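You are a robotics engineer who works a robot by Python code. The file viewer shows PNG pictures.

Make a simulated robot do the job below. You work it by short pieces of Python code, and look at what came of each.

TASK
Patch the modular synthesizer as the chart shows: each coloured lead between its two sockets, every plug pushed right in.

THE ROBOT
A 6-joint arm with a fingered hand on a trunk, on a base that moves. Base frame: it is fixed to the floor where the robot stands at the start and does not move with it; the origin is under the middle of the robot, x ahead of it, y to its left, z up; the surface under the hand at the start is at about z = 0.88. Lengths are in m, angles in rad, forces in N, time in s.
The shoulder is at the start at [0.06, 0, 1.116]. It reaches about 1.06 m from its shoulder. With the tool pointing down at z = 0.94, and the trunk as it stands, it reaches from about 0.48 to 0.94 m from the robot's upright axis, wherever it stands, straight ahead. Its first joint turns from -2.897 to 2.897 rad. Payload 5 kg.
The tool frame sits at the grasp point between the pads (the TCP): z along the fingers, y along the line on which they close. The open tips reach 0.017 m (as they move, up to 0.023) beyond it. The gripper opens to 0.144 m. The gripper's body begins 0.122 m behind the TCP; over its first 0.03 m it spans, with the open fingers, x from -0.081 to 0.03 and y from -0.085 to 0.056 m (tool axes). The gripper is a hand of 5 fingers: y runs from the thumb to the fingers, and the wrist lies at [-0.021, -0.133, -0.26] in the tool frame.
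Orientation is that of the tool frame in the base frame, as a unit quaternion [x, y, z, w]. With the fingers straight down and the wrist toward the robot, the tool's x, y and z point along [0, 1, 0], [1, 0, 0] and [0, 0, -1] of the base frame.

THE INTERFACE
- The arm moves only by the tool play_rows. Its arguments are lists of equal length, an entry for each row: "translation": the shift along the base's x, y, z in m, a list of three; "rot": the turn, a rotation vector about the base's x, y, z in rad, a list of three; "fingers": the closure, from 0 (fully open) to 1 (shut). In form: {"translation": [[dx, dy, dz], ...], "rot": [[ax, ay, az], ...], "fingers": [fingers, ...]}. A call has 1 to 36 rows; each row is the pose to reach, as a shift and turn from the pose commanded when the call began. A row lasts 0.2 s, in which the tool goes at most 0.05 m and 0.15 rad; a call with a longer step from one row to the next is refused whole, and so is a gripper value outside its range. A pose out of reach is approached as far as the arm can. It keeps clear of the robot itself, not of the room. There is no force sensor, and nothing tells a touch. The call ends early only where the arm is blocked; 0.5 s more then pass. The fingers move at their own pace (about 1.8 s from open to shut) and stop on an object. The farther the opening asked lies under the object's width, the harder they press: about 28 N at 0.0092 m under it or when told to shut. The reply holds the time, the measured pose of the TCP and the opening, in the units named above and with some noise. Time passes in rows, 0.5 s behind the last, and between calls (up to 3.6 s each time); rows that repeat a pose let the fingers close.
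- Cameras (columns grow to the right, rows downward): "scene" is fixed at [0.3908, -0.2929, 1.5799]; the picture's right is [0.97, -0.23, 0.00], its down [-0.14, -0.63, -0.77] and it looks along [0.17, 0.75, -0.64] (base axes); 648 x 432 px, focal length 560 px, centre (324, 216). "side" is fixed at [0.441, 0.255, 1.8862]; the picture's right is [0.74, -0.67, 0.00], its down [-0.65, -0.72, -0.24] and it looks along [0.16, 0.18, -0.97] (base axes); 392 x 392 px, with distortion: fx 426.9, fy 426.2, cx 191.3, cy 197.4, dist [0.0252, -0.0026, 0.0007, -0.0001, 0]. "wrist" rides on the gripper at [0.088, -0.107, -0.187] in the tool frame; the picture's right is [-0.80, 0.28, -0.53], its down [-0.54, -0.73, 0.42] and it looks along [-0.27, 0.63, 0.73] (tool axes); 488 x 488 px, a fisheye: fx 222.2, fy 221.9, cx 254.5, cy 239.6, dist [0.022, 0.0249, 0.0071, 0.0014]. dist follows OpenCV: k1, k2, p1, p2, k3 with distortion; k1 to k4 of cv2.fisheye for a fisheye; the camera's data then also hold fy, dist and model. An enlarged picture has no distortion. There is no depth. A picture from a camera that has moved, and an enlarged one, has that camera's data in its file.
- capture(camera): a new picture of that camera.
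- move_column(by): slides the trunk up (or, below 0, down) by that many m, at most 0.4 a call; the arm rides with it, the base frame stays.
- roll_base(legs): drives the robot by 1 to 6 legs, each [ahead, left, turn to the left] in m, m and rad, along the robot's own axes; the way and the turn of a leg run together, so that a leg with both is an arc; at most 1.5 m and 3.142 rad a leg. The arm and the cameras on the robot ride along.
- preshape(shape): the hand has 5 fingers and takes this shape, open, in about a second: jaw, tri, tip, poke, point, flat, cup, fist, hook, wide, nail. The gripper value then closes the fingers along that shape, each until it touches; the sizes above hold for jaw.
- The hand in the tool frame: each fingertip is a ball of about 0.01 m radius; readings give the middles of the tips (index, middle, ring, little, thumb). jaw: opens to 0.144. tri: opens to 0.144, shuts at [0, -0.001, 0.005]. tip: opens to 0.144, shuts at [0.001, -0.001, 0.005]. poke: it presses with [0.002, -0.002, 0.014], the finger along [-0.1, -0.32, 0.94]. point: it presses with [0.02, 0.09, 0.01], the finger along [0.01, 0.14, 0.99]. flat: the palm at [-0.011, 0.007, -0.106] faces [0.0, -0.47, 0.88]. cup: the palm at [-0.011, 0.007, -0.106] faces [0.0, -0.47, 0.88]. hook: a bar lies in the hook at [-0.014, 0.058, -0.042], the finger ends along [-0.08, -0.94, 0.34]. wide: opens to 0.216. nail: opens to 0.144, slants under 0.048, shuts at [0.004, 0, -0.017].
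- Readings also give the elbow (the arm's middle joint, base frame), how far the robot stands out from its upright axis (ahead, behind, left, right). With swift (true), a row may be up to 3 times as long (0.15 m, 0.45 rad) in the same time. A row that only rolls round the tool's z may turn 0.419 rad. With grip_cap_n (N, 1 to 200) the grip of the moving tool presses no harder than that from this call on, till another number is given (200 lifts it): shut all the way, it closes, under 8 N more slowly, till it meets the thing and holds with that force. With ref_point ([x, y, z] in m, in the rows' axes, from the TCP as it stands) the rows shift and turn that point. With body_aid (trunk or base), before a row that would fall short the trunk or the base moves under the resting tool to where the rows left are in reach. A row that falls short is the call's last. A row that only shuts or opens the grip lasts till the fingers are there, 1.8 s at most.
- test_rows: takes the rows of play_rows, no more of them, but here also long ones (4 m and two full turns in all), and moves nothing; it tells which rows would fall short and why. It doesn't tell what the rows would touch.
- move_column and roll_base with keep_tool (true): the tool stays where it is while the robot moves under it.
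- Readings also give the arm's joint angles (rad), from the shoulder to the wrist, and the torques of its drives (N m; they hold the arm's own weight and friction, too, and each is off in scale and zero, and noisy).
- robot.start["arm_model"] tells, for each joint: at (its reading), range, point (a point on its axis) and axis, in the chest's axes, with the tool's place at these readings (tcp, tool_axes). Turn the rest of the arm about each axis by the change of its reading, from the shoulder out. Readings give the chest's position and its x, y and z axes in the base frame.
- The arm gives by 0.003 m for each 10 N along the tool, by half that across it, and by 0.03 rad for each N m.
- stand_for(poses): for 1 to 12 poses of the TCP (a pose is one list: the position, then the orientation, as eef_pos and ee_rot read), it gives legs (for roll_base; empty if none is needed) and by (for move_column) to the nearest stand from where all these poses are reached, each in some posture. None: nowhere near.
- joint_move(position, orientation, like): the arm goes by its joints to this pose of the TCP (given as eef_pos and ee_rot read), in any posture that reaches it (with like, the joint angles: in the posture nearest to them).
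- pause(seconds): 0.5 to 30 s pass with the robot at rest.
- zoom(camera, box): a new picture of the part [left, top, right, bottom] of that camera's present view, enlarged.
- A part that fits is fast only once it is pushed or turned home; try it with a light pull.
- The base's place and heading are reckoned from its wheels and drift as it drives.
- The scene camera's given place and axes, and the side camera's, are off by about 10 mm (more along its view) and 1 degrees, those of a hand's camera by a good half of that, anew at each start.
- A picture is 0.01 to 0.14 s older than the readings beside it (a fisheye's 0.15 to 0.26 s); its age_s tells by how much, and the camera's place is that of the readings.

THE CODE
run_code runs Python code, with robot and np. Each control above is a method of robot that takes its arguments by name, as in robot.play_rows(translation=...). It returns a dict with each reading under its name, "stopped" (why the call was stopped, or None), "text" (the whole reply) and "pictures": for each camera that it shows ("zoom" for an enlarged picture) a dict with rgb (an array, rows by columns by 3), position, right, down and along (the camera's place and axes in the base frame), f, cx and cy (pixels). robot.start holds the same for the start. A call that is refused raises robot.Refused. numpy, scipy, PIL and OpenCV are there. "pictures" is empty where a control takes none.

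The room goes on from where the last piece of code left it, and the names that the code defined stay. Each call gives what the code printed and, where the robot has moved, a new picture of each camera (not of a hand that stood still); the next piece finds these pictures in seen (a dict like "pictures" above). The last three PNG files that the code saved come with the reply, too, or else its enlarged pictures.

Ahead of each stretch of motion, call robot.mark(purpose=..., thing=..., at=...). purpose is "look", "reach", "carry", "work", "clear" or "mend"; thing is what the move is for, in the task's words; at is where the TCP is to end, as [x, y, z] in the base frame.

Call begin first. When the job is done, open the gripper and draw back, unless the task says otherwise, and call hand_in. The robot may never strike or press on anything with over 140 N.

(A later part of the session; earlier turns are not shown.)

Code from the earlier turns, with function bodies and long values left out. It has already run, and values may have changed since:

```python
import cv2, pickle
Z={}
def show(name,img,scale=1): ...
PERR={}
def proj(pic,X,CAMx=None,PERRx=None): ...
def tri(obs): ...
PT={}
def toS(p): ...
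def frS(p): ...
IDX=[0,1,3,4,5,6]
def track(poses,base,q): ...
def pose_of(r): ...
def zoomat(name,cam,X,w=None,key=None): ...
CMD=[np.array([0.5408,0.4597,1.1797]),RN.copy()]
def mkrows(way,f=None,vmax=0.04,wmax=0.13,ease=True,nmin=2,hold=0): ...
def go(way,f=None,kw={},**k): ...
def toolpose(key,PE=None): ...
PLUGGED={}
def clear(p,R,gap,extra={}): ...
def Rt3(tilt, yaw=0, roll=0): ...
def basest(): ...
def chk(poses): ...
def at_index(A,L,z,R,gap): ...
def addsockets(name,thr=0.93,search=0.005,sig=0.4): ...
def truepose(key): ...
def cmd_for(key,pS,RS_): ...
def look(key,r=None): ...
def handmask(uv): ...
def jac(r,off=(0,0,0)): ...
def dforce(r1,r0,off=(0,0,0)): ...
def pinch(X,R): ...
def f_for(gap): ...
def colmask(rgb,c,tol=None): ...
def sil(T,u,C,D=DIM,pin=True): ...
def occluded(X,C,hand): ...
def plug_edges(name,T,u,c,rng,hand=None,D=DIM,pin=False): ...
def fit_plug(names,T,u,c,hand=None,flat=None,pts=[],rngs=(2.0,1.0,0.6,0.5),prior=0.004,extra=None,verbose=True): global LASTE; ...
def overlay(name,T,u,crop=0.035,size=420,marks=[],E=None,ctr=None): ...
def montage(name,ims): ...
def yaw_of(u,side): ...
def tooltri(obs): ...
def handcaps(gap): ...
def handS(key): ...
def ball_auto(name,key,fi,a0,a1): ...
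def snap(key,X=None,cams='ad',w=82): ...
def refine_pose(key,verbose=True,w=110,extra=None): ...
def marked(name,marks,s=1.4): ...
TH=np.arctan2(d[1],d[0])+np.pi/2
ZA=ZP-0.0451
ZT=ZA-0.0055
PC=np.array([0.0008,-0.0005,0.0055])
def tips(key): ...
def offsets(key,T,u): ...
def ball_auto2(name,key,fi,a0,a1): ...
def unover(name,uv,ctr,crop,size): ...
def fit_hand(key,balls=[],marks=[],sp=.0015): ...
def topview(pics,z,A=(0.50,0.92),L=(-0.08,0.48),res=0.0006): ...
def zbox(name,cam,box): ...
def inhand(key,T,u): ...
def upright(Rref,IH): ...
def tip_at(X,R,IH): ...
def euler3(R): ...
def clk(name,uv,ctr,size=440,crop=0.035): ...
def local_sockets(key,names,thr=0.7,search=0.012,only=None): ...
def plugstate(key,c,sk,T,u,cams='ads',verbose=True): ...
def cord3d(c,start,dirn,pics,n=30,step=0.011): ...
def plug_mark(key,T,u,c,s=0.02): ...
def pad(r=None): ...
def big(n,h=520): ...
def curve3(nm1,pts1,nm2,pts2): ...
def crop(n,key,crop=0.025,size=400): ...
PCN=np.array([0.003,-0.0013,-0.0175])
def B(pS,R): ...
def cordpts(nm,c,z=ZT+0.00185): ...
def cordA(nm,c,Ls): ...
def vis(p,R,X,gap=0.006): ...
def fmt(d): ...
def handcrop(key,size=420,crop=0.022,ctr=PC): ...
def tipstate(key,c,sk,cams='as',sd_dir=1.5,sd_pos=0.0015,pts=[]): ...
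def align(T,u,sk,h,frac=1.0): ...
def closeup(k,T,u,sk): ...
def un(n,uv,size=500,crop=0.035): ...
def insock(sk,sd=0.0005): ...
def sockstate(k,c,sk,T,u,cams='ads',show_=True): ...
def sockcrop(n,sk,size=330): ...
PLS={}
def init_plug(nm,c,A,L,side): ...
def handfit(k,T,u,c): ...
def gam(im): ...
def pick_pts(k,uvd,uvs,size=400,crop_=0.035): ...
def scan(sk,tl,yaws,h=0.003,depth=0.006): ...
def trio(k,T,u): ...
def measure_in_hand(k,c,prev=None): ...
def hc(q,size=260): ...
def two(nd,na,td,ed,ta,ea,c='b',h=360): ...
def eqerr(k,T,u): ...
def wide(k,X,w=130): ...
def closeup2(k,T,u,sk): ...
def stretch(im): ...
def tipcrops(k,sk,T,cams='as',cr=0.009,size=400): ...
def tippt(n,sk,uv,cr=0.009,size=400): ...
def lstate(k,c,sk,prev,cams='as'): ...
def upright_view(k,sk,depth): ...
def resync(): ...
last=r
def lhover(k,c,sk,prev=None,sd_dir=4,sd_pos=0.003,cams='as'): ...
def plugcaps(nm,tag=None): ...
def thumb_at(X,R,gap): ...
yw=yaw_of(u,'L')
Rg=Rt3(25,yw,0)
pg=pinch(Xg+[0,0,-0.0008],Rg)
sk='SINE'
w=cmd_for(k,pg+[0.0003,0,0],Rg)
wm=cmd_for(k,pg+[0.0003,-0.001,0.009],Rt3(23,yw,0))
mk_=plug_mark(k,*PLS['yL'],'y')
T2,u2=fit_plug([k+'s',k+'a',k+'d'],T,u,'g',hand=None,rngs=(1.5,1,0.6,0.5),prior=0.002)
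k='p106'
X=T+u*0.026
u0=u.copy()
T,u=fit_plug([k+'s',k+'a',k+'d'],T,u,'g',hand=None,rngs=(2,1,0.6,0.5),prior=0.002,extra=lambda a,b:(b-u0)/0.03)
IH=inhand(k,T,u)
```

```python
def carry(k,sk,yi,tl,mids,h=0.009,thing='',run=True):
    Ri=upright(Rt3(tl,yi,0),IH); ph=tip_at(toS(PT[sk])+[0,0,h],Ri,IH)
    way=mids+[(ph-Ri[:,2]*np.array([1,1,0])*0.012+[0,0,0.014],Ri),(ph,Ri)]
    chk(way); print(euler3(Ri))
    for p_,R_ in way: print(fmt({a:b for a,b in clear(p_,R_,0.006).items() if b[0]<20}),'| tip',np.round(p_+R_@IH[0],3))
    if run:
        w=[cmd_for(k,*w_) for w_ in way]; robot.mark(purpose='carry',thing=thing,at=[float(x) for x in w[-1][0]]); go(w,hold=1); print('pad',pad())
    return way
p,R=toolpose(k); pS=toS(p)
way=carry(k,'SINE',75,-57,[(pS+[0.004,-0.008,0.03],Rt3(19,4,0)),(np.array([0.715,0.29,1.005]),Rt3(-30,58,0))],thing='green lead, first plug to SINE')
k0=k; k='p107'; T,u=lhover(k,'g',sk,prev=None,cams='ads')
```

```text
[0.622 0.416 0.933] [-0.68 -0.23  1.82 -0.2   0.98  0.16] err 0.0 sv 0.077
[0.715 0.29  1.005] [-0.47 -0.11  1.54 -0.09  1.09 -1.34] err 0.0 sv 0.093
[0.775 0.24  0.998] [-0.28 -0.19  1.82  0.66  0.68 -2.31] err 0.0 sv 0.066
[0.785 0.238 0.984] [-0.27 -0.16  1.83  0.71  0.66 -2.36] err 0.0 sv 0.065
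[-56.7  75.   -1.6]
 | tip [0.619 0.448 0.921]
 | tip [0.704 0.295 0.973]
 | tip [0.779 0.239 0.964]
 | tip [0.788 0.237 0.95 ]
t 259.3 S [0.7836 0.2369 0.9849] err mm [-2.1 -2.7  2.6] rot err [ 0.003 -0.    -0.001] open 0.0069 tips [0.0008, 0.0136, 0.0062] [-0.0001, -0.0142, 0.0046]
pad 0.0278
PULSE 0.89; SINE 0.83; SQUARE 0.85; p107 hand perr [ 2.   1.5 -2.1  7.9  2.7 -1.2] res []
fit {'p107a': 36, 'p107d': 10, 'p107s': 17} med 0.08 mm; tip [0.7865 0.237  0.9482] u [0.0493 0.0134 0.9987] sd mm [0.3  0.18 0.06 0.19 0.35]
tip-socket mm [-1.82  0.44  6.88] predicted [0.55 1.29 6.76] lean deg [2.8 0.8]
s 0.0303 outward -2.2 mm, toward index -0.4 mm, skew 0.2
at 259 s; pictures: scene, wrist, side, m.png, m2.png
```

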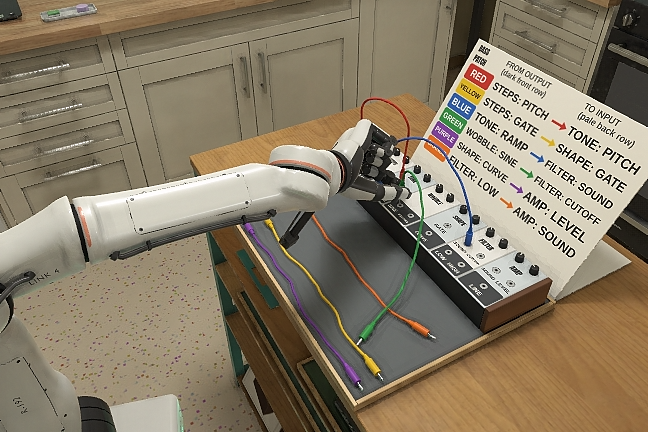

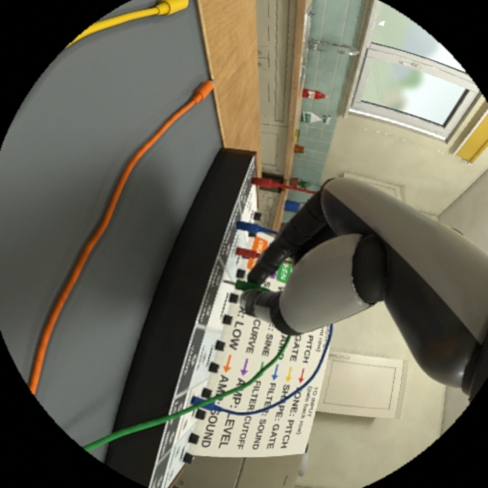

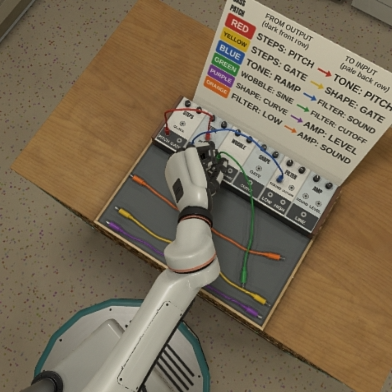

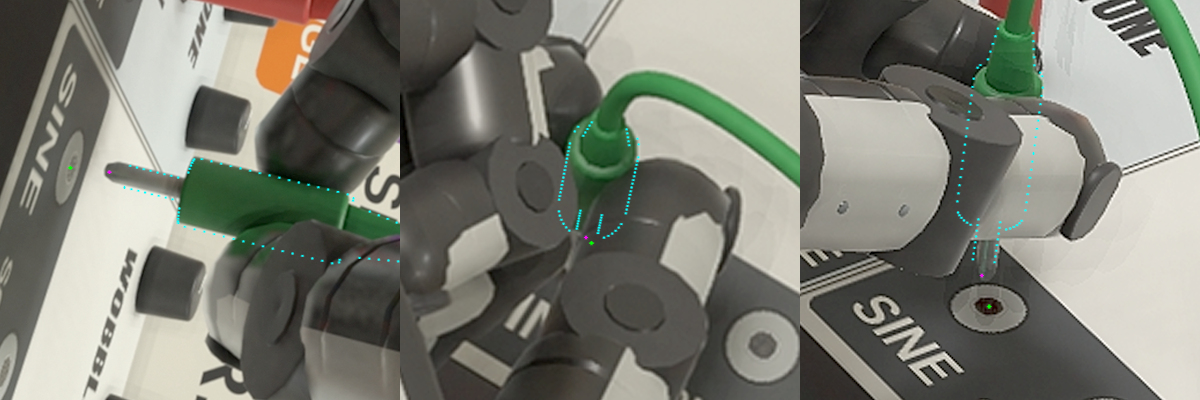

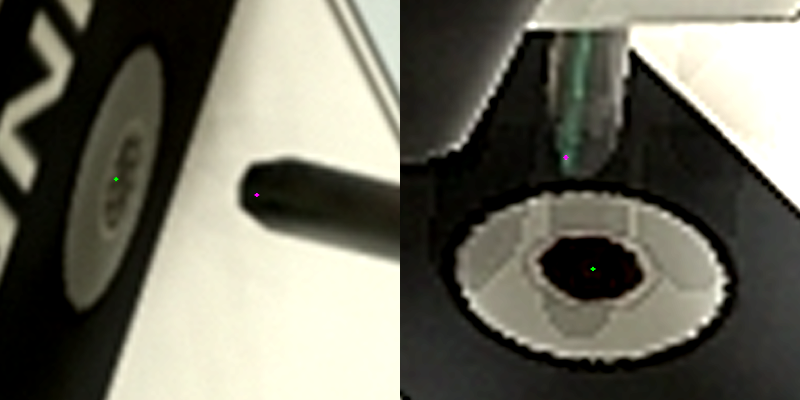

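```python
def tiptri(k,sk,a,s): 
    X=tri([(k+'a',tippt(k+'a',sk,a)),(k+'s',tippt(k+'s',sk,s))]); print('tip',np.round(toS(X-PT[sk])*1000,2),'reproj',np.round(proj(k+'a',X)-tippt(k+'a',sk,a),1),np.round(proj(k+'s',X)-tippt(k+'s',sk,s),1)); return X
X=tiptri(k,sk,(242,191),(182,177)); X2=tiptri(k,sk,(395,222),(190,35))
```

```text
tip [-0.96  0.44  5.75] reproj [-1.4  0.8] [-0.3 -0.9]
tip [-0.68  1.01 13.03] reproj [ 0.1 -0.1] [0.  0.1]
at 259 s; pictures: none, as the robot has not moved
```

```python
u=frS([0.047,0.022,1]); u/=np.linalg.norm(u); T=X+u*0.001; IH=inhand(k,T,u)
go([align(T,u,sk,0.0026)],nmin=2,hold=1)
k0=k; k='p108'; T,u=lhover(k,'g',sk,prev=k0,cams='ads')
```

```text
t 260.4 S [0.7833 0.2365 0.9786] err mm [-1.7 -1.9  0.5] rot err [ 0.007  0.004 -0.005] open 0.0069 tips [0.0008, 0.0136, 0.0062] [-0.0001, -0.0142, 0.0046]
PULSE 0.85; SINE 0.78; SQUARE 0.78; p108 hand perr [ 1.   0.6 -0.9  4.2  1.7  0.2] res []
fit {'p108a': 32, 'p108d': 11, 'p108s': 19} med 0.13 mm; tip [0.7875 0.2378 0.9438] u [ 0.0127 -0.0207  0.9997] sd mm [0.25 0.15 0.06 0.17 0.28]
tip-socket mm [-0.82  1.16  2.39] predicted [-0.7   0.45  2.5 ] lean deg [ 0.7 -1.2]
s 0.0305 outward -1.4 mm, toward index 0.3 mm, skew -0.3
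at 260 s; pictures: scene, wrist, side, m.png, m2.png
```

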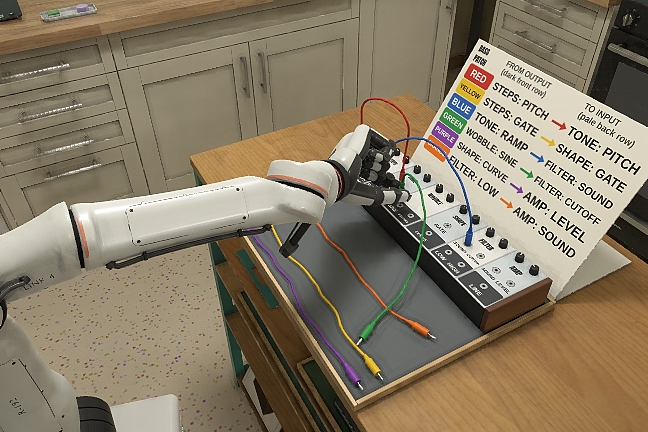

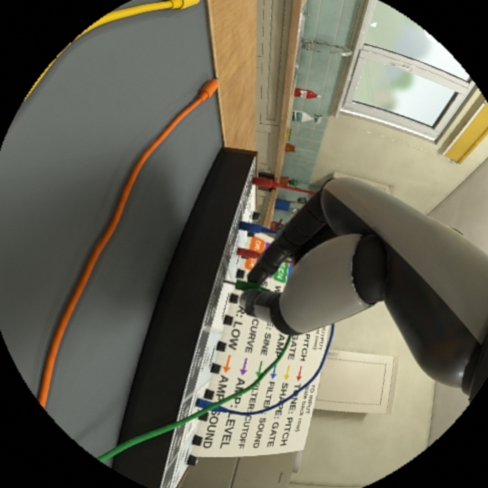

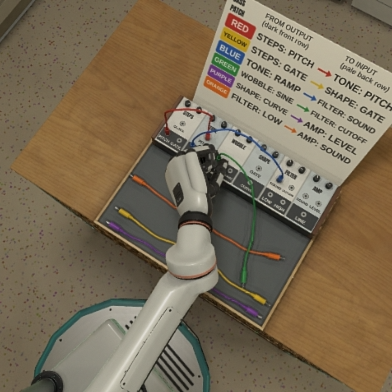

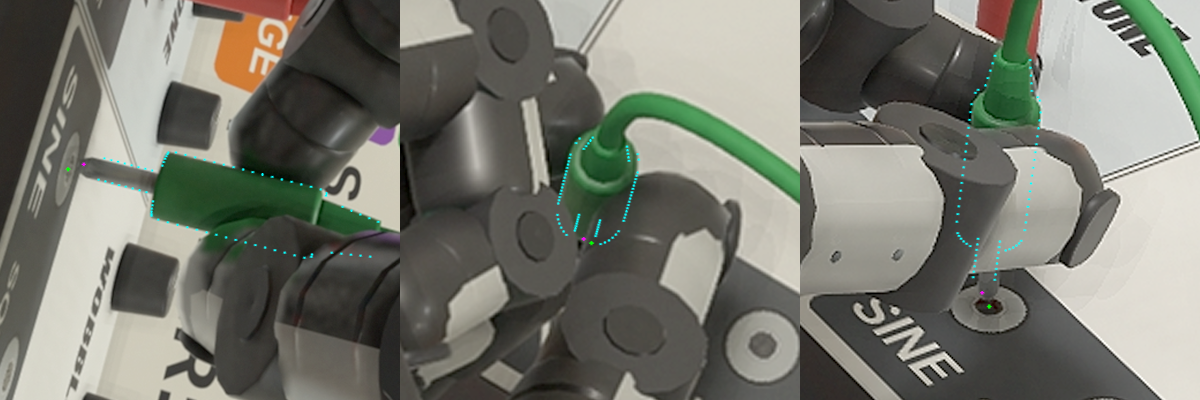

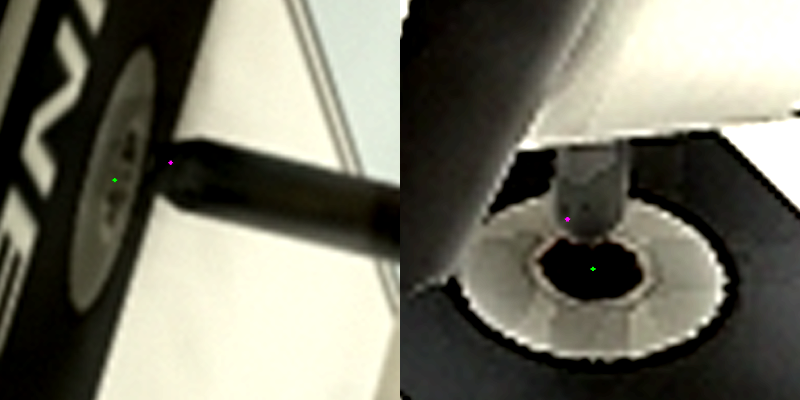

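```python
X=tiptri(k,sk,(148,166),(190,235)); e=X-PT[sk]; e[2]=0; r0=last; IH=inhand(k,X+u*0.001,u)
robot.mark(purpose='work',thing='green lead, first plug into SINE',at=[float(x) for x in CMD[0]-e-[0,0,0.02]])
go([(CMD[0]-e*1.1-[0,0,0.0008],CMD[1]),(CMD[0]-e-[0,0,0.009],CMD[1])],nmin=5); print(dforce(last,r0,PC))
k0=k; k='p109'; T,u=lstate(k,'g',sk,k0,cams='ads')
```

```text
tip [0.4  1.01 1.16] reproj [-0.3  0.2] [-0.1 -0.2]
t 261.8 S [0.7835 0.2364 0.9722] err mm [-1.1 -1.   3.1] rot err [ 0.006 -0.    -0.002] open 0.0069 tips [0.0008, 0.0136, 0.0062] [-0.0014, -0.014, 0.0042]
(array([3.4656, 0.816 , 3.3914]), array([ 0.0641, -0.5189,  0.8802,  0.2591, -0.0856, -0.0574]))
PULSE 0.8; SQUARE 0.77; p109 hand perr [ 0.8  0.5 -1.   5.4  1.9 -1. ] res []
fit {'p109a': 33, 'p109d': 13, 'p109s': 19} med 0.11 mm; tip [0.7878 0.2362 0.938 ] u [0.0062 0.0155 0.9999] sd mm [0.2  0.12 0.06 0.13 0.23]
tip-socket [-0.4 -0.4 -3.4] lean [0.4 0.9]
s 0.0304 outward -1.2 mm, toward index 0.3 mm, skew -1.1
at 262 s; pictures: scene, wrist, side, m.png
```

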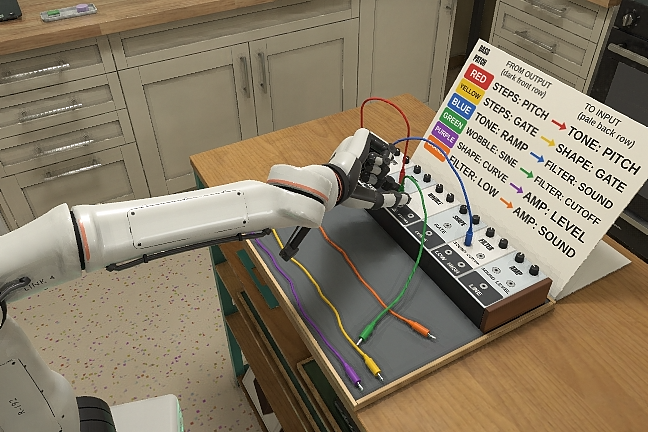

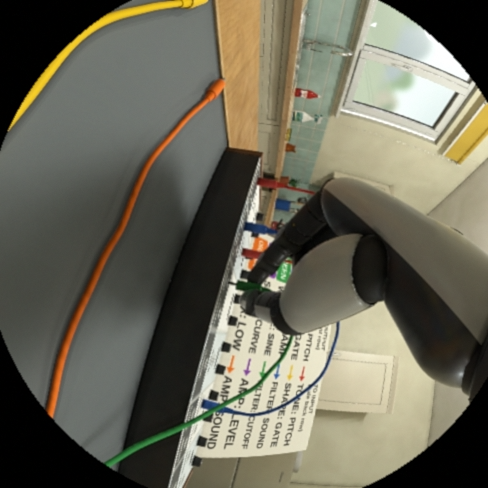

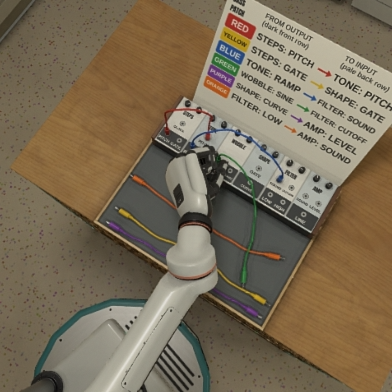

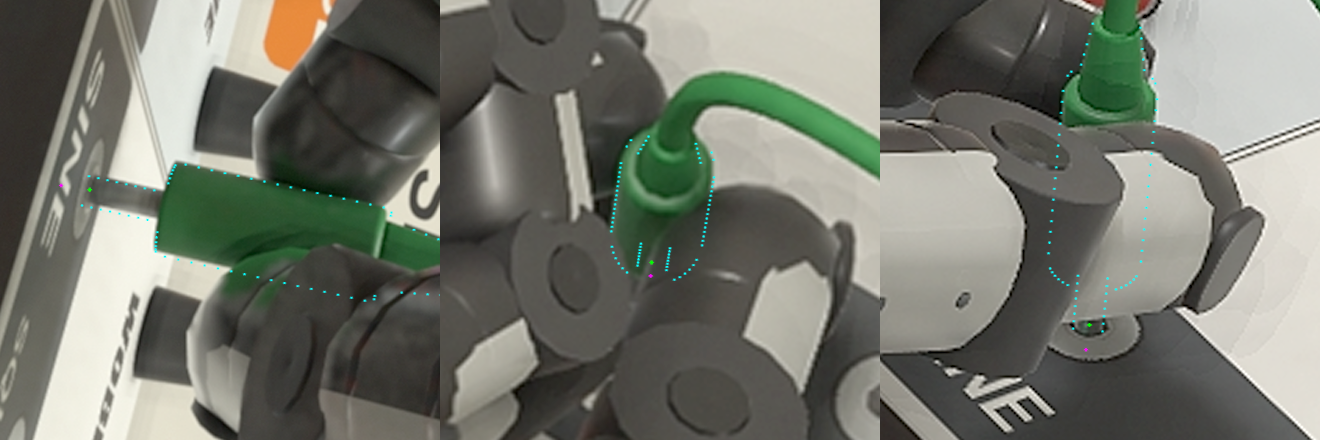

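```python
go([(CMD[0]+frS([0,0,-0.0155]),CMD[1])],nmin=6,kw=dict(grip_cap_n=19)); print(dforce(last,r0,PC))
k0=k; k='p110'; T,u=lstate(k,'g',sk,k0,cams='ads'); show('m2',np.hstack([sockcrop(k+'s',sk),sockcrop(k+'a',sk)]))
```

```text
t 263.5 S [0.7828 0.2349 0.9623] err mm [-1.9 -2.4  8.7] rot err [ 0.008 -0.006 -0.003] open 0.0072 tips [0.0008, 0.0127, 0.006] [-0.0015, -0.0135, 0.0042]
(array([ 9.9195,  2.0125, 11.1858]), array([-0.589 , -0.9935,  1.3135,  0.2502, -0.216 , -0.0784]))
PULSE 0.64; SQUARE 0.7; PULSE 0.64; SQUARE 0.67; p110 hand perr [ 0.  0.  0. -0.  0. -0.] res []
fit {'p110a': 15, 'p110d': 10, 'p110s': 19} med 0.09 mm; tip [0.7869 0.2349 0.9278] u [0.015  0.0544 0.9984] sd mm [0.17 0.13 0.14 0.12 0.25]
tip-socket [ -1.4  -1.7 -13.6] lean [0.9 3.1]
s 0.0309 outward 0.3 mm, toward index 2.0 mm, skew 0.8
at 263 s; pictures: scene, wrist, side, m.png, m2.png
```

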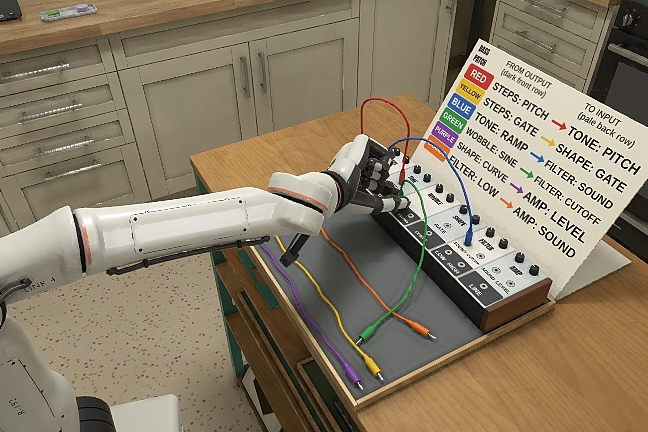

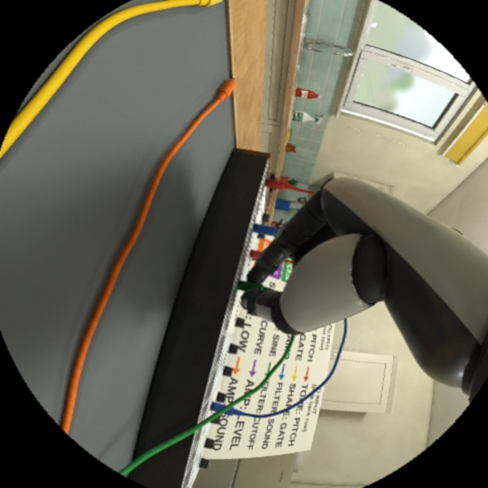

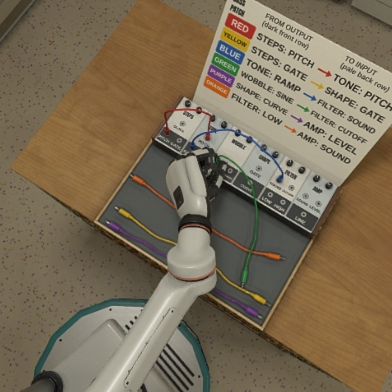

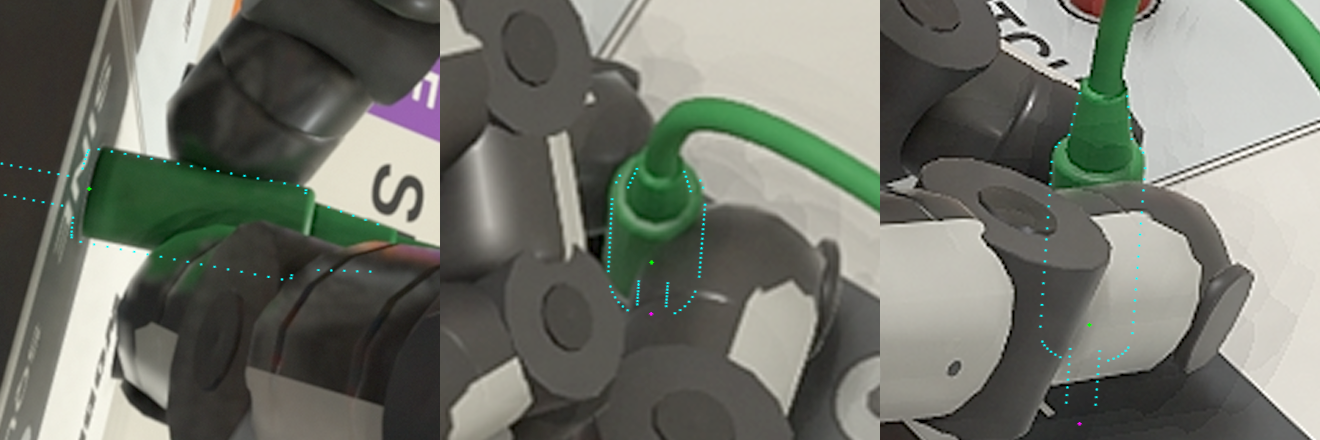

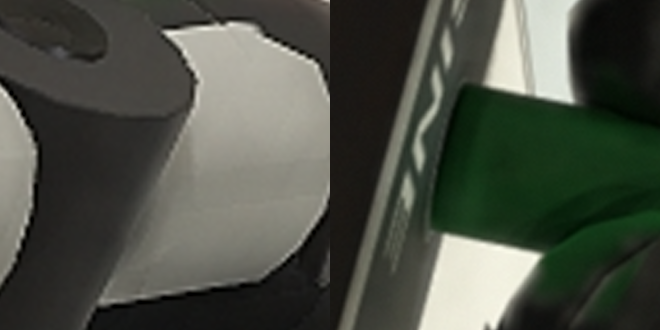

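```python
PLUGGED['SINE']='g'
Xc=frS([0.60,0.055,ZA]); zoomat('g2d','side',Xc,w=66); zoomat('g2s','scene',Xc)
montage('m',[cv2.resize(np.ascontiguousarray(Z['g2d']['rgb']),(480,480)),cv2.resize(np.ascontiguousarray(Z['g2s']['rgb']),(720,480))])
print(Z['g2d']['rgb'].shape,Z['g2s']['rgb'].shape)
```

```text
(392, 392, 3) (432, 648, 3)
at 263 s; pictures: m.png
```

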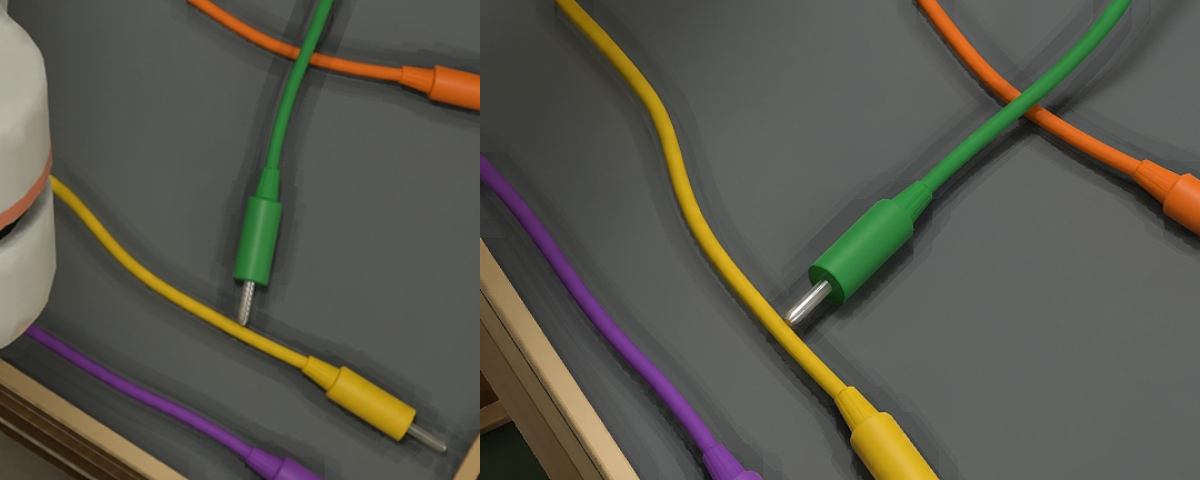

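```python
T,u=two('g2d','g2s',(243,322),(271,170),(307,321),(447,187),c='g',h=480); PLS['g2']=(T,u); print('yawL',yaw_of(u,'L'))
for nm,c,X0 in (('yR','y',[0.579,-0.005]),('oR','o',[0.68,0.0165]),('pR','p',[0.546,-0.003])):
    Xc=frS(X0+[ZA]); zoomat(nm+'d','side',Xc,w=66); zoomat(nm+'s','scene',Xc)
    if nm=='yR': uu=frS([0,1,0.]); T_=Xc-uu*0.026
    else: T_,uu=PLS[nm]
    PLS[nm]=fit_plug([nm+'d',nm+'s'],T_,uu,c,flat=ZA,rngs=(4,3,2,1,0.6,0.5)); print(nm,toS(PLS[nm][0]+PLS[nm][1]*0.026),yaw_of(PLS[nm][1],'R'))
montage('m',[gam(overlay(n+'d',*PLS[n],size=330)) for n in ('g2','yR','oR','pR')])
pics=[]
for i,(a,l) in enumerate([(0.57,0.02),(0.57,0.14),(0.68,0.02),(0.68,0.14),(0.8,0.02),(0.8,0.14)]):
    zoomat('tv%d'%i,'side',frS([a,l,ZT]),w=75); pics.append('tv%d'%i)
show('m2',topview(pics,ZT+0.002,A=(0.5,0.9),L=(-0.09,0.23),res=0.0005))
```

```text
init [0.5782 0.0414 0.8963] [0.6242 0.0574 0.8978]
fit {'g2d': 58, 'g2s': 53} med 0.12 mm; tip [0.5785 0.0414 0.8963] u [ 0.9422  0.3349 -0.0018] sd mm [0.04 0.05 0.09 0.12 0.15]
yawR -70.4308787442755 pitch -0.10362917708375123 [array([0.5907, 0.0457, 0.8963]), array([0.6067, 0.0514, 0.8963]), array([0.6247, 0.0578, 0.8962])]
yawL 109.56912125572451
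fit {'yRd': 58, 'yRs': 58} med 0.09 mm; tip [ 0.5792 -0.0305  0.8963] u [-0.0132  0.9999  0.0009] sd mm [0.03 0.05 0.08 0.13 0.14]
yR [ 0.5788 -0.0045  0.8964] 0.758249378733956
fit {'oRd': 58, 'oRs': 58} med 0.1 mm; tip [ 0.6875 -0.008   0.8963] u [-0.3244  0.9459  0.002 ] sd mm [0.04 0.04 0.07 0.13 0.08]
oR [0.6791 0.0166 0.8964] 18.927967454556793
fit {'pRd': 58, 'pRs': 58} med 0.11 mm; tip [ 0.5463 -0.0292  0.8963] u [-0.0129  0.9999 -0.0008] sd mm [0.03 0.05 0.08 0.11 0.13]
pR [ 0.546  -0.0032  0.8963] 0.7383126711678142
Traceback (most recent call last):
  File "code209", line 12, in <module>
    show('m2',topview(pics,ZT+0.002,A=(0.5,0.9),L=(-0.09,0.23),res=0.0005))
              ~~~~~~~^^^^^^^^^^^^^^^^^^^^^^^^^^^^^^^^^^^^^^^^^^^^^^^^^^^^^
  File "code62", line 9, in topview
    y=int((A[1]-a)/res); out[y,::3]=255; cv2.putText(out,'%.2f'%a,(2,y-2),0,0.4,(255,255,255))
                         ~~~^^^^^^^
IndexError: index 800 is out of bounds for axis 0 with size 800
at 263 s; pictures: m.png
```

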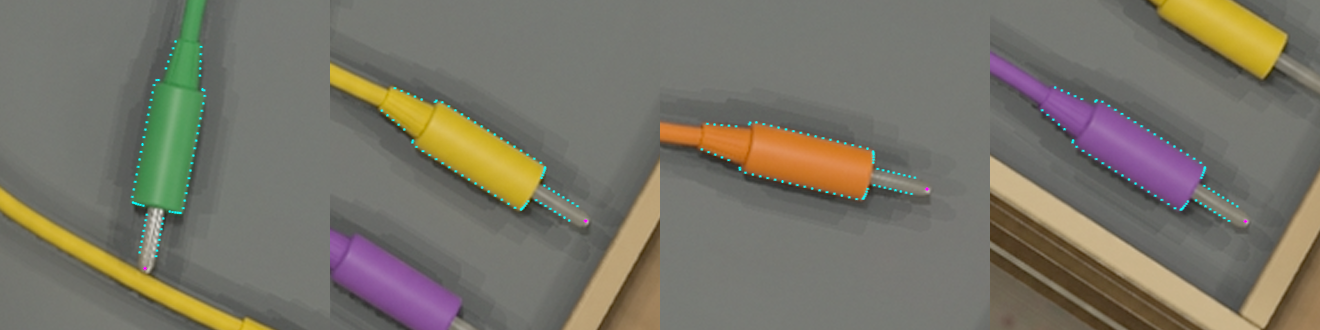

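```python
show('m2',topview(pics,ZT+0.002,A=(0.505,0.9),L=(-0.09,0.23),res=0.0005))
print(cordA('tv2','o',[0.045,0.06,0.08,0.1]),cordA('tv3','o',[0.1,0.12,0.14,0.16]))
```

```text
[(0.045, 0.6682), (0.06, 0.6628), (0.08, 0.6584), (0.1, 0.6575)] [(0.1, 0.6581), (0.12, 0.6578), (0.14, 0.6563), (0.16, 0.6564)]
at 263 s; pictures: m2.png
```

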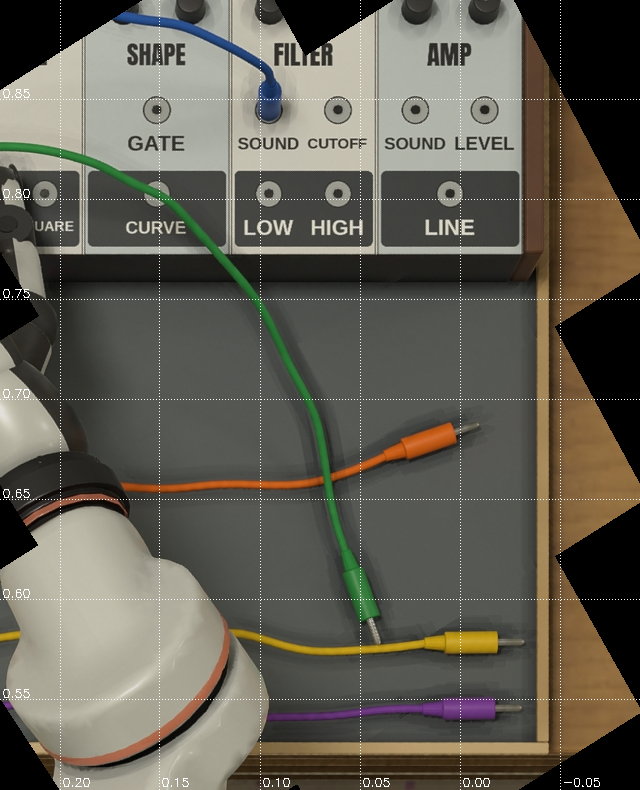

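```python
def IHof(ang,s=0.031):
    # ang>0: L-type (pin toward +x, leaning toward +z); R-type given by ang>90
    d=np.array([np.cos(np.radians(ang)),0,np.sin(np.radians(ang))]); return (PC+d*s,-d)
IHs=IH
print('L-type 33'); IH=IHof(33); scan('CUTOFF',-57,[-20,-10,0,10,20,30,60,90,100,110,120,130],depth=0.013)
print('L-type 50'); IH=IHof(50); scan('CUTOFF',-40,[-10,0,10,20,90,100,110,120],depth=0.013)
print('R-type'); IH=IHof(145); scan('CUTOFF',35,[-50,-40,-30,-20,-10,0,10,20],depth=0.013)
IH=IHs
```

```text
L-type 33
-20 s:12.0(t10) d:-7.0(t10) a:20.0(t10) | synth:6.9(t10) knob:5.3(i1) TPITCH:9.3(cam0) FSOUND:1.3(t1) RAMP:-5.5(cam) maxA 0.906 [-0.51  0.6   0.86 -1.67  1.8  -0.35] 0.0 0.062
-10 s:10.0(t10) d:-8.0(t10) a:20.0(t10) | synth:6.9(t10) knob:6.8(i1) FSOUND:6.4(t1) RAMP:13.4(cam0) maxA 0.892 [-0.51  0.43  1.12 -1.54  1.53 -0.24] 0.0 0.082
0 s:8.0(t10) d:-7.0(t10) a:20.0(t10) | synth:6.9(t10) knob:9.8(i1) FSOUND:7.8(m20) maxA 0.885 [-0.49  0.29  1.31 -1.44  1.29 -0.19] 0.0 0.092
10 s:6.0(t10) d:-6.0(t1) a:20.0(t10) | synth:6.9(t10) knob:11.5(i2) FSOUND:6.7(m20) maxA 0.879 [-0.45  0.17  1.47 -1.32  1.04 -0.2 ] 0.0 0.093
20 s:5.0(t10) d:-5.0(t1) a:20.0(t10) | synth:6.9(t10) knob:13.6(i1) FSOUND:6.3(i2) maxA 0.871 [-0.4   0.08  1.59 -1.17  0.8  -0.28] 0.0 0.079
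30 s:3.0(t10) d:-3.0(t1) a:20.0(t10) | synth:6.9(t10) knob:16.1(i1) FSOUND:0.9(i2) maxA 0.862 [-0.32  0.    1.67 -0.89  0.57 -0.5 ] 0.0 0.059
60 s:1.0(t1) d:-5.0(l1) a:20.0(t10) | synth:6.9(t10) FSOUND:-13.2(i1) maxA 0.848 [-0.03 -0.05  1.72  0.67  0.64 -2.33] 0.0 0.064
90 s:-17.0(body) d:-9.0(body) a:20.0(t10) | synth:6.9(t10) FSOUND:-3.1(i1) maxA 0.84 [ 0.18  0.18  1.46  0.71  1.41 -3.  ] 0.0194 0.101
100 s:-34.0(body) d:-10.0(r2) a:20.0(t10) | synth:6.9(t10) FSOUND:1.2(i1) maxA 0.843 [ 0.22  0.29  1.31  0.61  1.68 -3.  ] 0.0695 0.099
110 s:-31.0(body) d:-10.0(r2) a:20.0(t10) | synth:6.9(t10) FSOUND:4.8(i1) maxA 0.846 [ 0.23  0.43  1.12  0.49  1.95 -3.  ] 0.1178 0.087
120 s:-30.0(body) d:-10.0(l3) a:20.0(t10) | synth:6.9(t10) FSOUND:7.5(i1) maxA 0.849 [ 0.24  0.59  0.86  0.32  2.26 -3.  ] 0.1692 0.067
130 s:-23.0(body) d:-6.0(l3) a:20.0(t10) | synth:6.9(t10) knob:23.5(t10) FSOUND:9.6(i10) maxA 0.852 [ 0.23  0.9   0.32  0.03  2.76 -3.  ] 0.2389 0.013
L-type 50
-10 s:10.0(t10) d:-8.0(t10) a:16.0(t10) | synth:7.1(t10) knob:9.6(i1) FSOUND:10.4(t1) maxA 0.89 [-0.42  0.39  1.04 -1.22  1.47 -0.27] 0.0 0.074
0 s:8.0(t10) d:-7.0(t1) a:16.0(t10) | synth:7.1(t10) knob:11.5(i1) FSOUND:14.7(t1) maxA 0.885 [-0.39  0.29  1.19 -1.07  1.26 -0.32] 0.0 0.084
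10 s:6.0(t10) d:-6.0(t1) a:16.0(t10) | synth:7.1(t10) knob:14.2(i1) FSOUND:14.4(i1) maxA 0.881 [-0.34  0.2   1.3  -0.89  1.07 -0.45] 0.0 0.089
20 s:4.0(t10) d:-5.0(t1) a:16.0(t10) | synth:7.1(t10) knob:16.2(i1) FSOUND:9.7(i2) maxA 0.875 [-0.29  0.13  1.38 -0.66  0.92 -0.66] 0.0 0.09
90 s:-14.0(body) d:-26.0(body) a:16.0(t10) | synth:7.1(t10) FSOUND:-4.2(i1) maxA 0.847 [ 0.14  0.36  1.09  0.35  1.7  -2.76] 0.0 0.081
100 s:0.0(body) d:-19.0(body) a:16.0(t10) | synth:7.1(t10) FSOUND:-0.1(i1) maxA 0.843 [ 0.16  0.49  0.9   0.27  1.96 -2.95] 0.0 0.067
110 s:7.0(t3) d:-14.0(body) a:16.0(t10) | synth:7.1(t10) FSOUND:3.7(i1) maxA 0.846 [ 0.17  0.67  0.62  0.12  2.28 -3.  ] 0.0495 0.043
120 s:15.0(t10) d:-10.0(body) a:16.0(t10) | synth:7.1(t10) FSOUND:7.1(i1) maxA 0.849 [ 0.16  1.    0.03 -0.19  2.83 -3.  ] 0.1291 0.009
R-type
-50 s:-30.0(body) d:-3.0(t1) a:-9.0(t1) | synth:-10.3(l2) knob:24.6(i10) FSOUND:8.2(t10) maxA 0.852 [ 0.05 -0.05  1.8   0.56  0.47  0.28] 0.0 0.048
-40 s:-23.0(body) d:-5.0(t1) a:-9.0(t1) | synth:-10.3(l2) knob:20.9(i1) FSOUND:10.7(t10) maxA 0.858 [ 0.14  0.03  1.71  0.77  0.69 -0.14] 0.0 0.07
-30 s:-16.0(body) d:-6.0(t10) a:-9.0(t1) | synth:-10.3(l2) knob:18.0(i1) FSOUND:13.2(t10) maxA 0.863 [ 0.2   0.13  1.59  0.8   0.93 -0.38] 0.0 0.091
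-20 s:-15.0(t3) d:-7.0(t10) a:-9.0(t1) | synth:-10.3(l2) knob:15.8(m2) FSOUND:15.8(t10) maxA 0.867 [ 0.24  0.25  1.44  0.76  1.18 -0.55] 0.0 0.093
-10 s:-11.0(t30) d:-7.0(t10) a:-9.0(t1) | synth:-10.3(l2) knob:5.4(r2) FSOUND:18.2(t10) maxA 0.876 [ 0.26  0.39  1.26  0.68  1.42 -0.69] 0.0 0.091
0 s:-5.0(t2) d:-6.0(t10) a:-9.0(t1) | synth:-10.3(l2) knob:-4.7(r2) FSOUND:20.3(i10) maxA 0.885 [ 0.27  0.55  1.02  0.58  1.67 -0.8 ] 0.0 0.08
10 s:-2.0(t1) d:-4.0(t10) a:-9.0(t1) | synth:-10.3(l2) knob:-5.9(l2) FSOUND:18.1(i10) maxA 0.895 [ 0.26  0.76  0.67  0.46  1.95 -0.9 ] 0.0 0.051
20 s:0.0(t1) d:-2.0(t10) a:-9.0(t1) | synth:-10.3(l2) knob:-12.4(l2) FSOUND:15.8(i10) maxA 0.915 [ 0.24  1.08  0.13  0.29  2.32 -0.98] 0.0243 0.002
at 263 s; pictures: none, as the robot has not moved
```

```python
for ang,tl in ((125,35),(118,28)):
    print('R-type',tl); IH=IHof(ang); scan('CUTOFF',tl,[-50,-40,-30,-20,-10,0,10],depth=0.013)
IH=IHs
T,u=PLS['g2']; X=toS(T+u*0.026)
for yw in (109.6,100):
    Rn=Rt3(0,yw,0); chk([(np.array([0.74,0.22,1.01]),Rt3(-45,80,0)),(np.array([0.62,0.08,0.96]),Rt3(-5,yw-5,0)),(np.array([X[0],X[1],0.90])-Rn@PCN,Rn),(np.array([0.505,0.235,0.905])-Rt3(0,90,0)@PCN,Rt3(0,90,0)),(pinch([0.51,0.237,0.893],Rt3(25,90,0)),Rt3(25,90,0))])
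Rn=Rt3(-60,109.6,-3); chk([(np.array([0.70,0.2,1.01]),Rt3(-57,80,0)),(pinch([X[0],X[1],0.90],Rn),Rn)])
```

```text
R-type 35
-50 s:-15.0(body) d:-3.0(t1) a:-10.0(t1) | synth:6.6(t10) knob:24.4(i10) FSOUND:8.0(t10) maxA 0.855 [-0.06  0.05  1.52 -0.23  0.84  0.65] 0.0 0.087
-40 s:-18.0(palm) d:-5.0(t1) a:-10.0(t1) | synth:6.6(t10) knob:21.8(i1) FSOUND:10.5(t10) maxA 0.86 [0.02 0.09 1.47 0.03 0.88 0.27] 0.0 0.092
-30 s:-17.0(body) d:-7.0(t1) a:-10.0(t1) | synth:6.6(t10) knob:20.0(i1) FSOUND:13.0(t10) maxA 0.865 [ 0.08  0.15  1.39  0.21  1.   -0.06] 0.0 0.094
-20 s:-17.0(body) d:-7.0(t10) a:-10.0(t1) | synth:6.6(t10) knob:18.2(i1) FSOUND:15.5(t10) maxA 0.872 [ 0.13  0.24  1.28  0.3   1.17 -0.34] 0.0 0.09
-10 s:-31.0(body) d:-7.0(t10) a:-10.0(t1) | synth:6.6(t10) knob:15.7(i1) FSOUND:18.0(t10) maxA 0.879 [ 0.16  0.35  1.13  0.33  1.36 -0.56] 0.0 0.083
0 s:-6.0(body) d:-6.0(t10) a:-10.0(t1) | synth:6.6(t10) knob:13.5(i1) FSOUND:20.1(i10) maxA 0.885 [ 0.18  0.48  0.94  0.3   1.58 -0.75] 0.0 0.071
10 s:3.0(t1) d:-4.0(t10) a:-10.0(t1) | synth:6.6(t10) knob:10.8(l2) FSOUND:17.9(i10) maxA 0.892 [ 0.19  0.66  0.66  0.23  1.85 -0.92] 0.0 0.047
R-type 28
-50 s:-10.0(body) d:-3.0(t1) a:-10.0(t10) | synth:6.8(t10) knob:24.3(i10) FSOUND:7.9(t10) maxA 0.857 [-0.1   0.1   1.4  -0.4   1.    0.64] 0.0 0.094
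-40 s:-5.0(l1) d:-5.0(t1) a:-10.0(t10) | synth:6.8(t10) knob:21.9(i1) FSOUND:10.3(t10) maxA 0.862 [-0.03  0.13  1.37 -0.17  1.    0.32] 0.0 0.094
-30 s:1.0(body) d:-7.0(t1) a:-10.0(t10) | synth:6.8(t10) knob:20.3(i1) FSOUND:12.9(t10) maxA 0.868 [0.03 0.18 1.31 0.01 1.07 0.01] 0.0001 0.091
-20 s:8.0(body) d:-7.0(t10) a:-10.0(t10) | synth:6.8(t10) knob:17.9(i1) FSOUND:15.4(t10) maxA 0.875 [ 0.08  0.25  1.22  0.13  1.19 -0.28] 0.0 0.087
-10 s:-3.0(body) d:-7.0(t10) a:-10.0(t10) | synth:6.8(t10) knob:15.6(i1) FSOUND:17.8(t10) maxA 0.88 [ 0.12  0.34  1.1   0.19  1.35 -0.52] 0.0 0.08
0 s:2.0(body) d:-6.0(t10) a:-10.0(t10) | synth:6.8(t10) knob:13.7(i1) FSOUND:20.0(i10) maxA 0.885 [ 0.14  0.46  0.93  0.2   1.55 -0.73] 0.0 0.069
10 s:5.0(t1) d:-4.0(t10) a:-10.0(t10) | synth:6.8(t10) knob:12.6(i1) FSOUND:17.8(i10) maxA 0.891 [ 0.16  0.62  0.69  0.15  1.79 -0.93] 0.0 0.049
[0.74 0.22 1.01] [-0.17 -0.14  1.65  0.44  1.13 -2.3 ] err 0.0 sv 0.062
[0.62 0.08 0.96] [ 0.12  0.29  1.11 -0.55  2.73 -3.  ] err 0.0675 sv 0.047
[0.605 0.052 0.883] [ 0.13  0.32  1.26 -0.58  2.62 -3.  ] err 0.089 sv 0.049
[0.508 0.236 0.888] [-0.13 -0.21  1.86  0.    1.94 -2.37] err 0.0575 sv 0.072
[0.513 0.238 0.898] [-0.16  0.11  1.59 -0.29  2.42 -2.39] err 0.0 sv 0.096
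[0.74 0.22 1.01] [-0.17 -0.14  1.65  0.44  1.13 -2.3 ] err 0.0 sv 0.062
[0.62 0.08 0.96] [ 0.14  0.23  1.2  -0.33  2.48 -2.91] err 0.0 sv 0.071
[0.606 0.052 0.883] [ 0.17  0.27  1.33 -0.39  2.44 -3.  ] err 0.0117 sv 0.072
[0.508 0.236 0.888] [-0.13 -0.21  1.86  0.    1.94 -2.37] err 0.0 sv 0.085
[0.513 0.238 0.898] [-0.16  0.11  1.59 -0.29  2.42 -2.39] err 0.0 sv 0.096
[0.7  0.2  1.01] [-0.11 -0.36  1.94  0.68  0.97 -2.57] err 0.0 sv 0.061
[0.599 0.049 0.903] [ 0.54 -0.07  1.93  0.35  2.17 -3.  ] err 0.2773 sv 0.094
at 263 s; pictures: none, as the robot has not moved
```

```python
def leave(way_S,f,up=0.006,back=0.035,hold=1,**kw):
    """rows that let go of a seated plug, back off along the fingers and go on along way_S"""
    p0,R0=pose_of(last); z=R0[:,2]; w0=(CMD[0]+[0,0,up],CMD[1]); w1=(w0[0]-z*back+[0,0,0.003],CMD[1])
    rows=mkrows([w1]+[B(*w_) for w_ in way_S],f=f,hold=hold,**kw)
    first=np.array(rows['translation'][0]); rows['translation'][0]=(first*0.6+np.array([0,0,up])*0.6).tolist()
    rows['translation']=[[0,0,up*0.8]]+rows['translation']; rows['rot']=[[0,0,0]]+rows['rot']; rows['fingers']=[rows['fingers'][0]]+rows['fingers']
    return rows
Rn=Rt3(0,96,0); pn=np.array([X[0],X[1],ZT+0.011])-Rn@PCN
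way=[(np.array([0.68,0.17,1.0]),Rt3(-30,85,0)),(pn+[0,0,0.06],Rn)]
rows=leave(way,f_for(0.018),hold=0)
r=robot.test_rows(**rows); print(r['text'][:600]); chk(way+[(pn,Rn)])
```

```text
would fall short: row 12 (row 12: joint 6 at its end (1 is at the shoulder); short by 0.008 m and 0.035 rad; another posture of the arm reaches the last pose; with body_aid the robot looks for a place from which the rows are in reach)
fingertips at the last pose, as now bent (base frame): [[0.562, 0.222, 0.939], [0.581, 0.213, 1.028], [0.604, 0.219, 1.038], [0.621, 0.223, 1.045], [0.575, 0.2, 0.942]]
[0.68 0.17 1.  ] [-0.   -0.07  1.51  0.24  1.65 -2.45] err 0.0 sv 0.067
[0.606 0.052 0.944] [ 0.18  0.28  1.17 -0.52  2.66 -3.  ] err 0.0213 sv 0.055
[0.606 0.052 0.884] [ 0.18  0.25  1.35 -0.33  2.38 -2.95] err 0.0161 sv 0.059
at 263 s; pictures: scene, wrist, side
```

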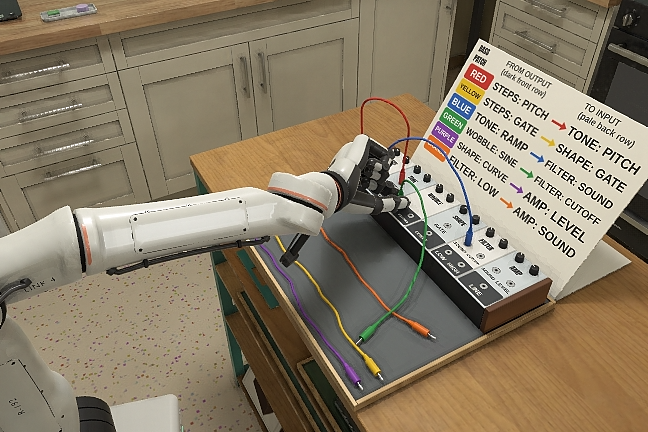

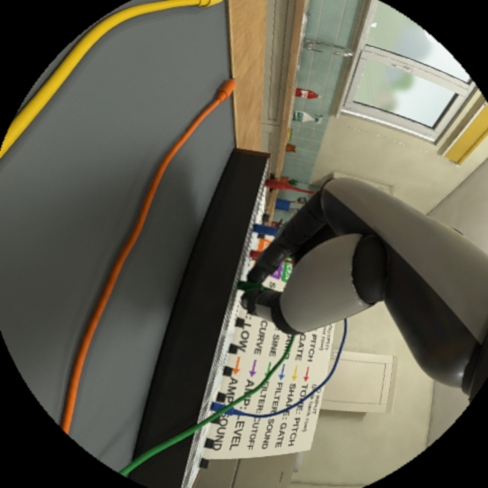

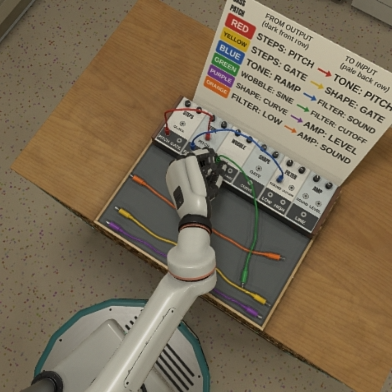

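```python
print(basest(), np.degrees(TH))
def npose(a,l,yw,dz=0): R_=Rt3(0,yw,0); return (np.array([a,l,ZT+0.011+dz])-R_@PCN,R_)
def ipose(sk,tl,yw,h=0.0): ih=IHof(90+tl); R_=Rt3(tl,yw,0); return (tip_at(toS(PT[sk])+[0,0,h],R_,ih),R_)
seq=[('mid',(np.array([0.68,0.12,1.0]),Rt3(-30,85,0))),('g hover',npose(.603,.05,110,0.06)),('g pick',npose(.603,.05,110)),('g put',npose(.506,.237,90)),('g regrip',(pinch([0.51,0.237,0.893],Rt3(25,90,0)),Rt3(25,90,0))),
('mid',(np.array([0.72,0.12,1.02]),Rt3(-20,45,0))),('CUTOFF',ipose('CUTOFF',-42,20)),('mid',(np.array([0.72,0.25,1.05]),Rt3(-20,10,0))),('oL',npose(.663,.384,0,0.05)),('oL regrip',(pinch([0.66,0.43,0.895],Rt3(25,0,0)),Rt3(25,0,0))),
('mid',(np.array([0.70,0.2,1.0]),Rt3(-30,55,0))),('LOW',ipose('LOW',-57,75)),('o2',npose(.60,.02,110,0.05)),('o regrip',(pinch([0.51,0.10,0.893],Rt3(25,90,0)),Rt3(25,90,0))),('mid',(np.array([0.72,0.08,1.02]),Rt3(-20,45,0))),('ASOUND',ipose('ASOUND',-42,15))]
for bs in ((0.10,0.02,0.786),(0.12,0.0,0.84),(0.13,0.04,0.85)):
    print(bs); out=track([s_[1] for s_ in seq],(bs[0],bs[1],-TH,bs[2]),np.array(last['joint angles']))
    for (n,_),(q,e,s) in zip(seq,out): print('  ',n,np.round(q[IDX],2),round(e,4),round(s,3))
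```

```text
(np.float64(0.10018605505043919), np.float64(0.1742697746983979), np.float64(-0.27242979252960176), np.float64(0.7865)) 15.609077325570825
(0.1, 0.02, 0.786)
   mid [-0.26 -0.11  1.55  0.24  1.44 -2.17] 0.0 0.064
   g hover [-0.14  0.22  1.25 -0.39  2.52 -2.9 ] 0.0 0.07
   g pick [-0.14  0.2   1.43 -0.25  2.28 -2.82] 0.0001 0.073
   g put [-0.54 -0.18  1.84  0.16  1.6  -1.88] 0.0 0.099
   g regrip [-0.48  0.13  1.56  0.01  2.09 -1.93] 0.0 0.114
   mid [-0.44 -0.01  1.35 -0.22  1.29 -1.11] 0.0 0.096
   CUTOFF [-0.6   0.21  1.31 -1.    1.11 -0.36] 0.0 0.089
   mid [-0.88  0.31  0.87 -1.07  1.75 -0.3 ] 0.0 0.06
   oL [-1.03  0.21  1.29 -0.87  1.4   0.44] 0.0 0.063
   oL regrip [-0.95  0.06  1.63 -0.39  0.82  0.7 ] 0.0 0.087
   mid [-0.66 -0.1   1.54 -0.29  1.05 -1.03] 0.0 0.09
   LOW [-0.33 -0.16  1.84  0.66  0.61 -2.29] 0.0 0.06
   o2 [-0.08  0.22  1.28 -0.43  2.55 -2.99] 0.0 0.069
   o regrip [-0.2   0.1   1.59 -0.25  2.38 -2.33] 0.0 0.071
   mid [-0.35 -0.02  1.37 -0.16  1.3  -1.22] 0.0 0.097
   ASOUND [-0.56  0.22  1.3  -1.03  1.15 -0.34] 0.0 0.089
(0.12, 0.0, 0.84)
   mid [-0.31 -0.19  1.76  0.31  1.28 -2.15] 0.0 0.063
   g hover [-0.17  0.13  1.49 -0.22  2.25 -2.77] 0.0 0.098
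   g pick [-0.17  0.14  1.63 -0.12  2.06 -2.74] 0.0 0.099
   g put [-0.61 -0.21  2.    0.25  1.42 -1.84] 0.0 0.115
   g regrip [-0.53  0.1   1.72  0.12  1.9  -1.88] 0.0 0.126
   mid [-0.5  -0.09  1.58 -0.19  1.11 -1.01] 0.0 0.106
   CUTOFF [-0.65  0.16  1.5  -1.07  1.03 -0.17] 0.0 0.095
   mid [-0.94  0.22  1.14 -1.04  1.59 -0.09] 0.0 0.081
   oL [-1.09  0.19  1.44 -0.88  1.29  0.6 ] 0.0 0.083
   oL regrip [-1.    0.07  1.75 -0.45  0.68  0.88] 0.0 0.074
   mid [-0.72 -0.15  1.72 -0.32  0.9  -0.89] 0.0 0.077
   LOW [-0.38 -0.2   2.01  0.84  0.46 -2.4 ] 0.0 0.045
   o2 [-0.11  0.13  1.51 -0.25  2.27 -2.85] 0.0 0.064
   o regrip [-0.24  0.06  1.77 -0.11  2.15 -2.24] 0.0 0.099
   mid [-0.4  -0.11  1.6  -0.12  1.12 -1.13] 0.0 0.106
   ASOUND [-0.6   0.17  1.5  -1.1   1.06 -0.14] 0.0 0.096
(0.13, 0.04, 0.85)
   mid [-0.2  -0.22  1.81  0.34  1.34 -2.28] 0.0 0.064
   g hover [-0.09  0.12  1.53 -0.27  2.29 -2.88] 0.0 0.097
   g pick [-0.09  0.13  1.67 -0.16  2.09 -2.84] 0.0 0.099
   g put [-0.51 -0.26  2.07  0.24  1.47 -1.95] 0.0 0.115
   g regrip [-0.45  0.05  1.8   0.08  1.93 -1.97] 0.0 0.128
   mid [-0.4  -0.15  1.65 -0.11  1.1  -1.12] 0.0 0.103
   CUTOFF [-0.58  0.1   1.61 -1.04  0.94 -0.17] 0.0 0.091
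   mid [-0.88  0.11  1.31 -0.99  1.5  -0.07] 0.0 0.092
   oL [-1.05  0.09  1.59 -0.85  1.21  0.61] 0.0 0.094
   oL regrip [-0.95 -0.02  1.88 -0.39  0.63  0.82] 0.0 0.067
   mid [-0.64 -0.23  1.81 -0.22  0.87 -1.01] 0.0 0.07
   LOW [-0.27 -0.23  2.06  0.95  0.55 -2.59] 0.0 0.051
   o2 [-0.03  0.13  1.54 -0.3   2.31 -2.96] 0.0 0.072
   o regrip [-0.15  0.04  1.81 -0.17  2.19 -2.35] 0.0 0.098
   mid [-0.3  -0.16  1.66 -0.04  1.12 -1.25] 0.0 0.105
   ASOUND [-0.53  0.1   1.59 -1.07  0.97 -0.14] 0.0 0.092
at 263 s; pictures: none, as the robot has not moved
```

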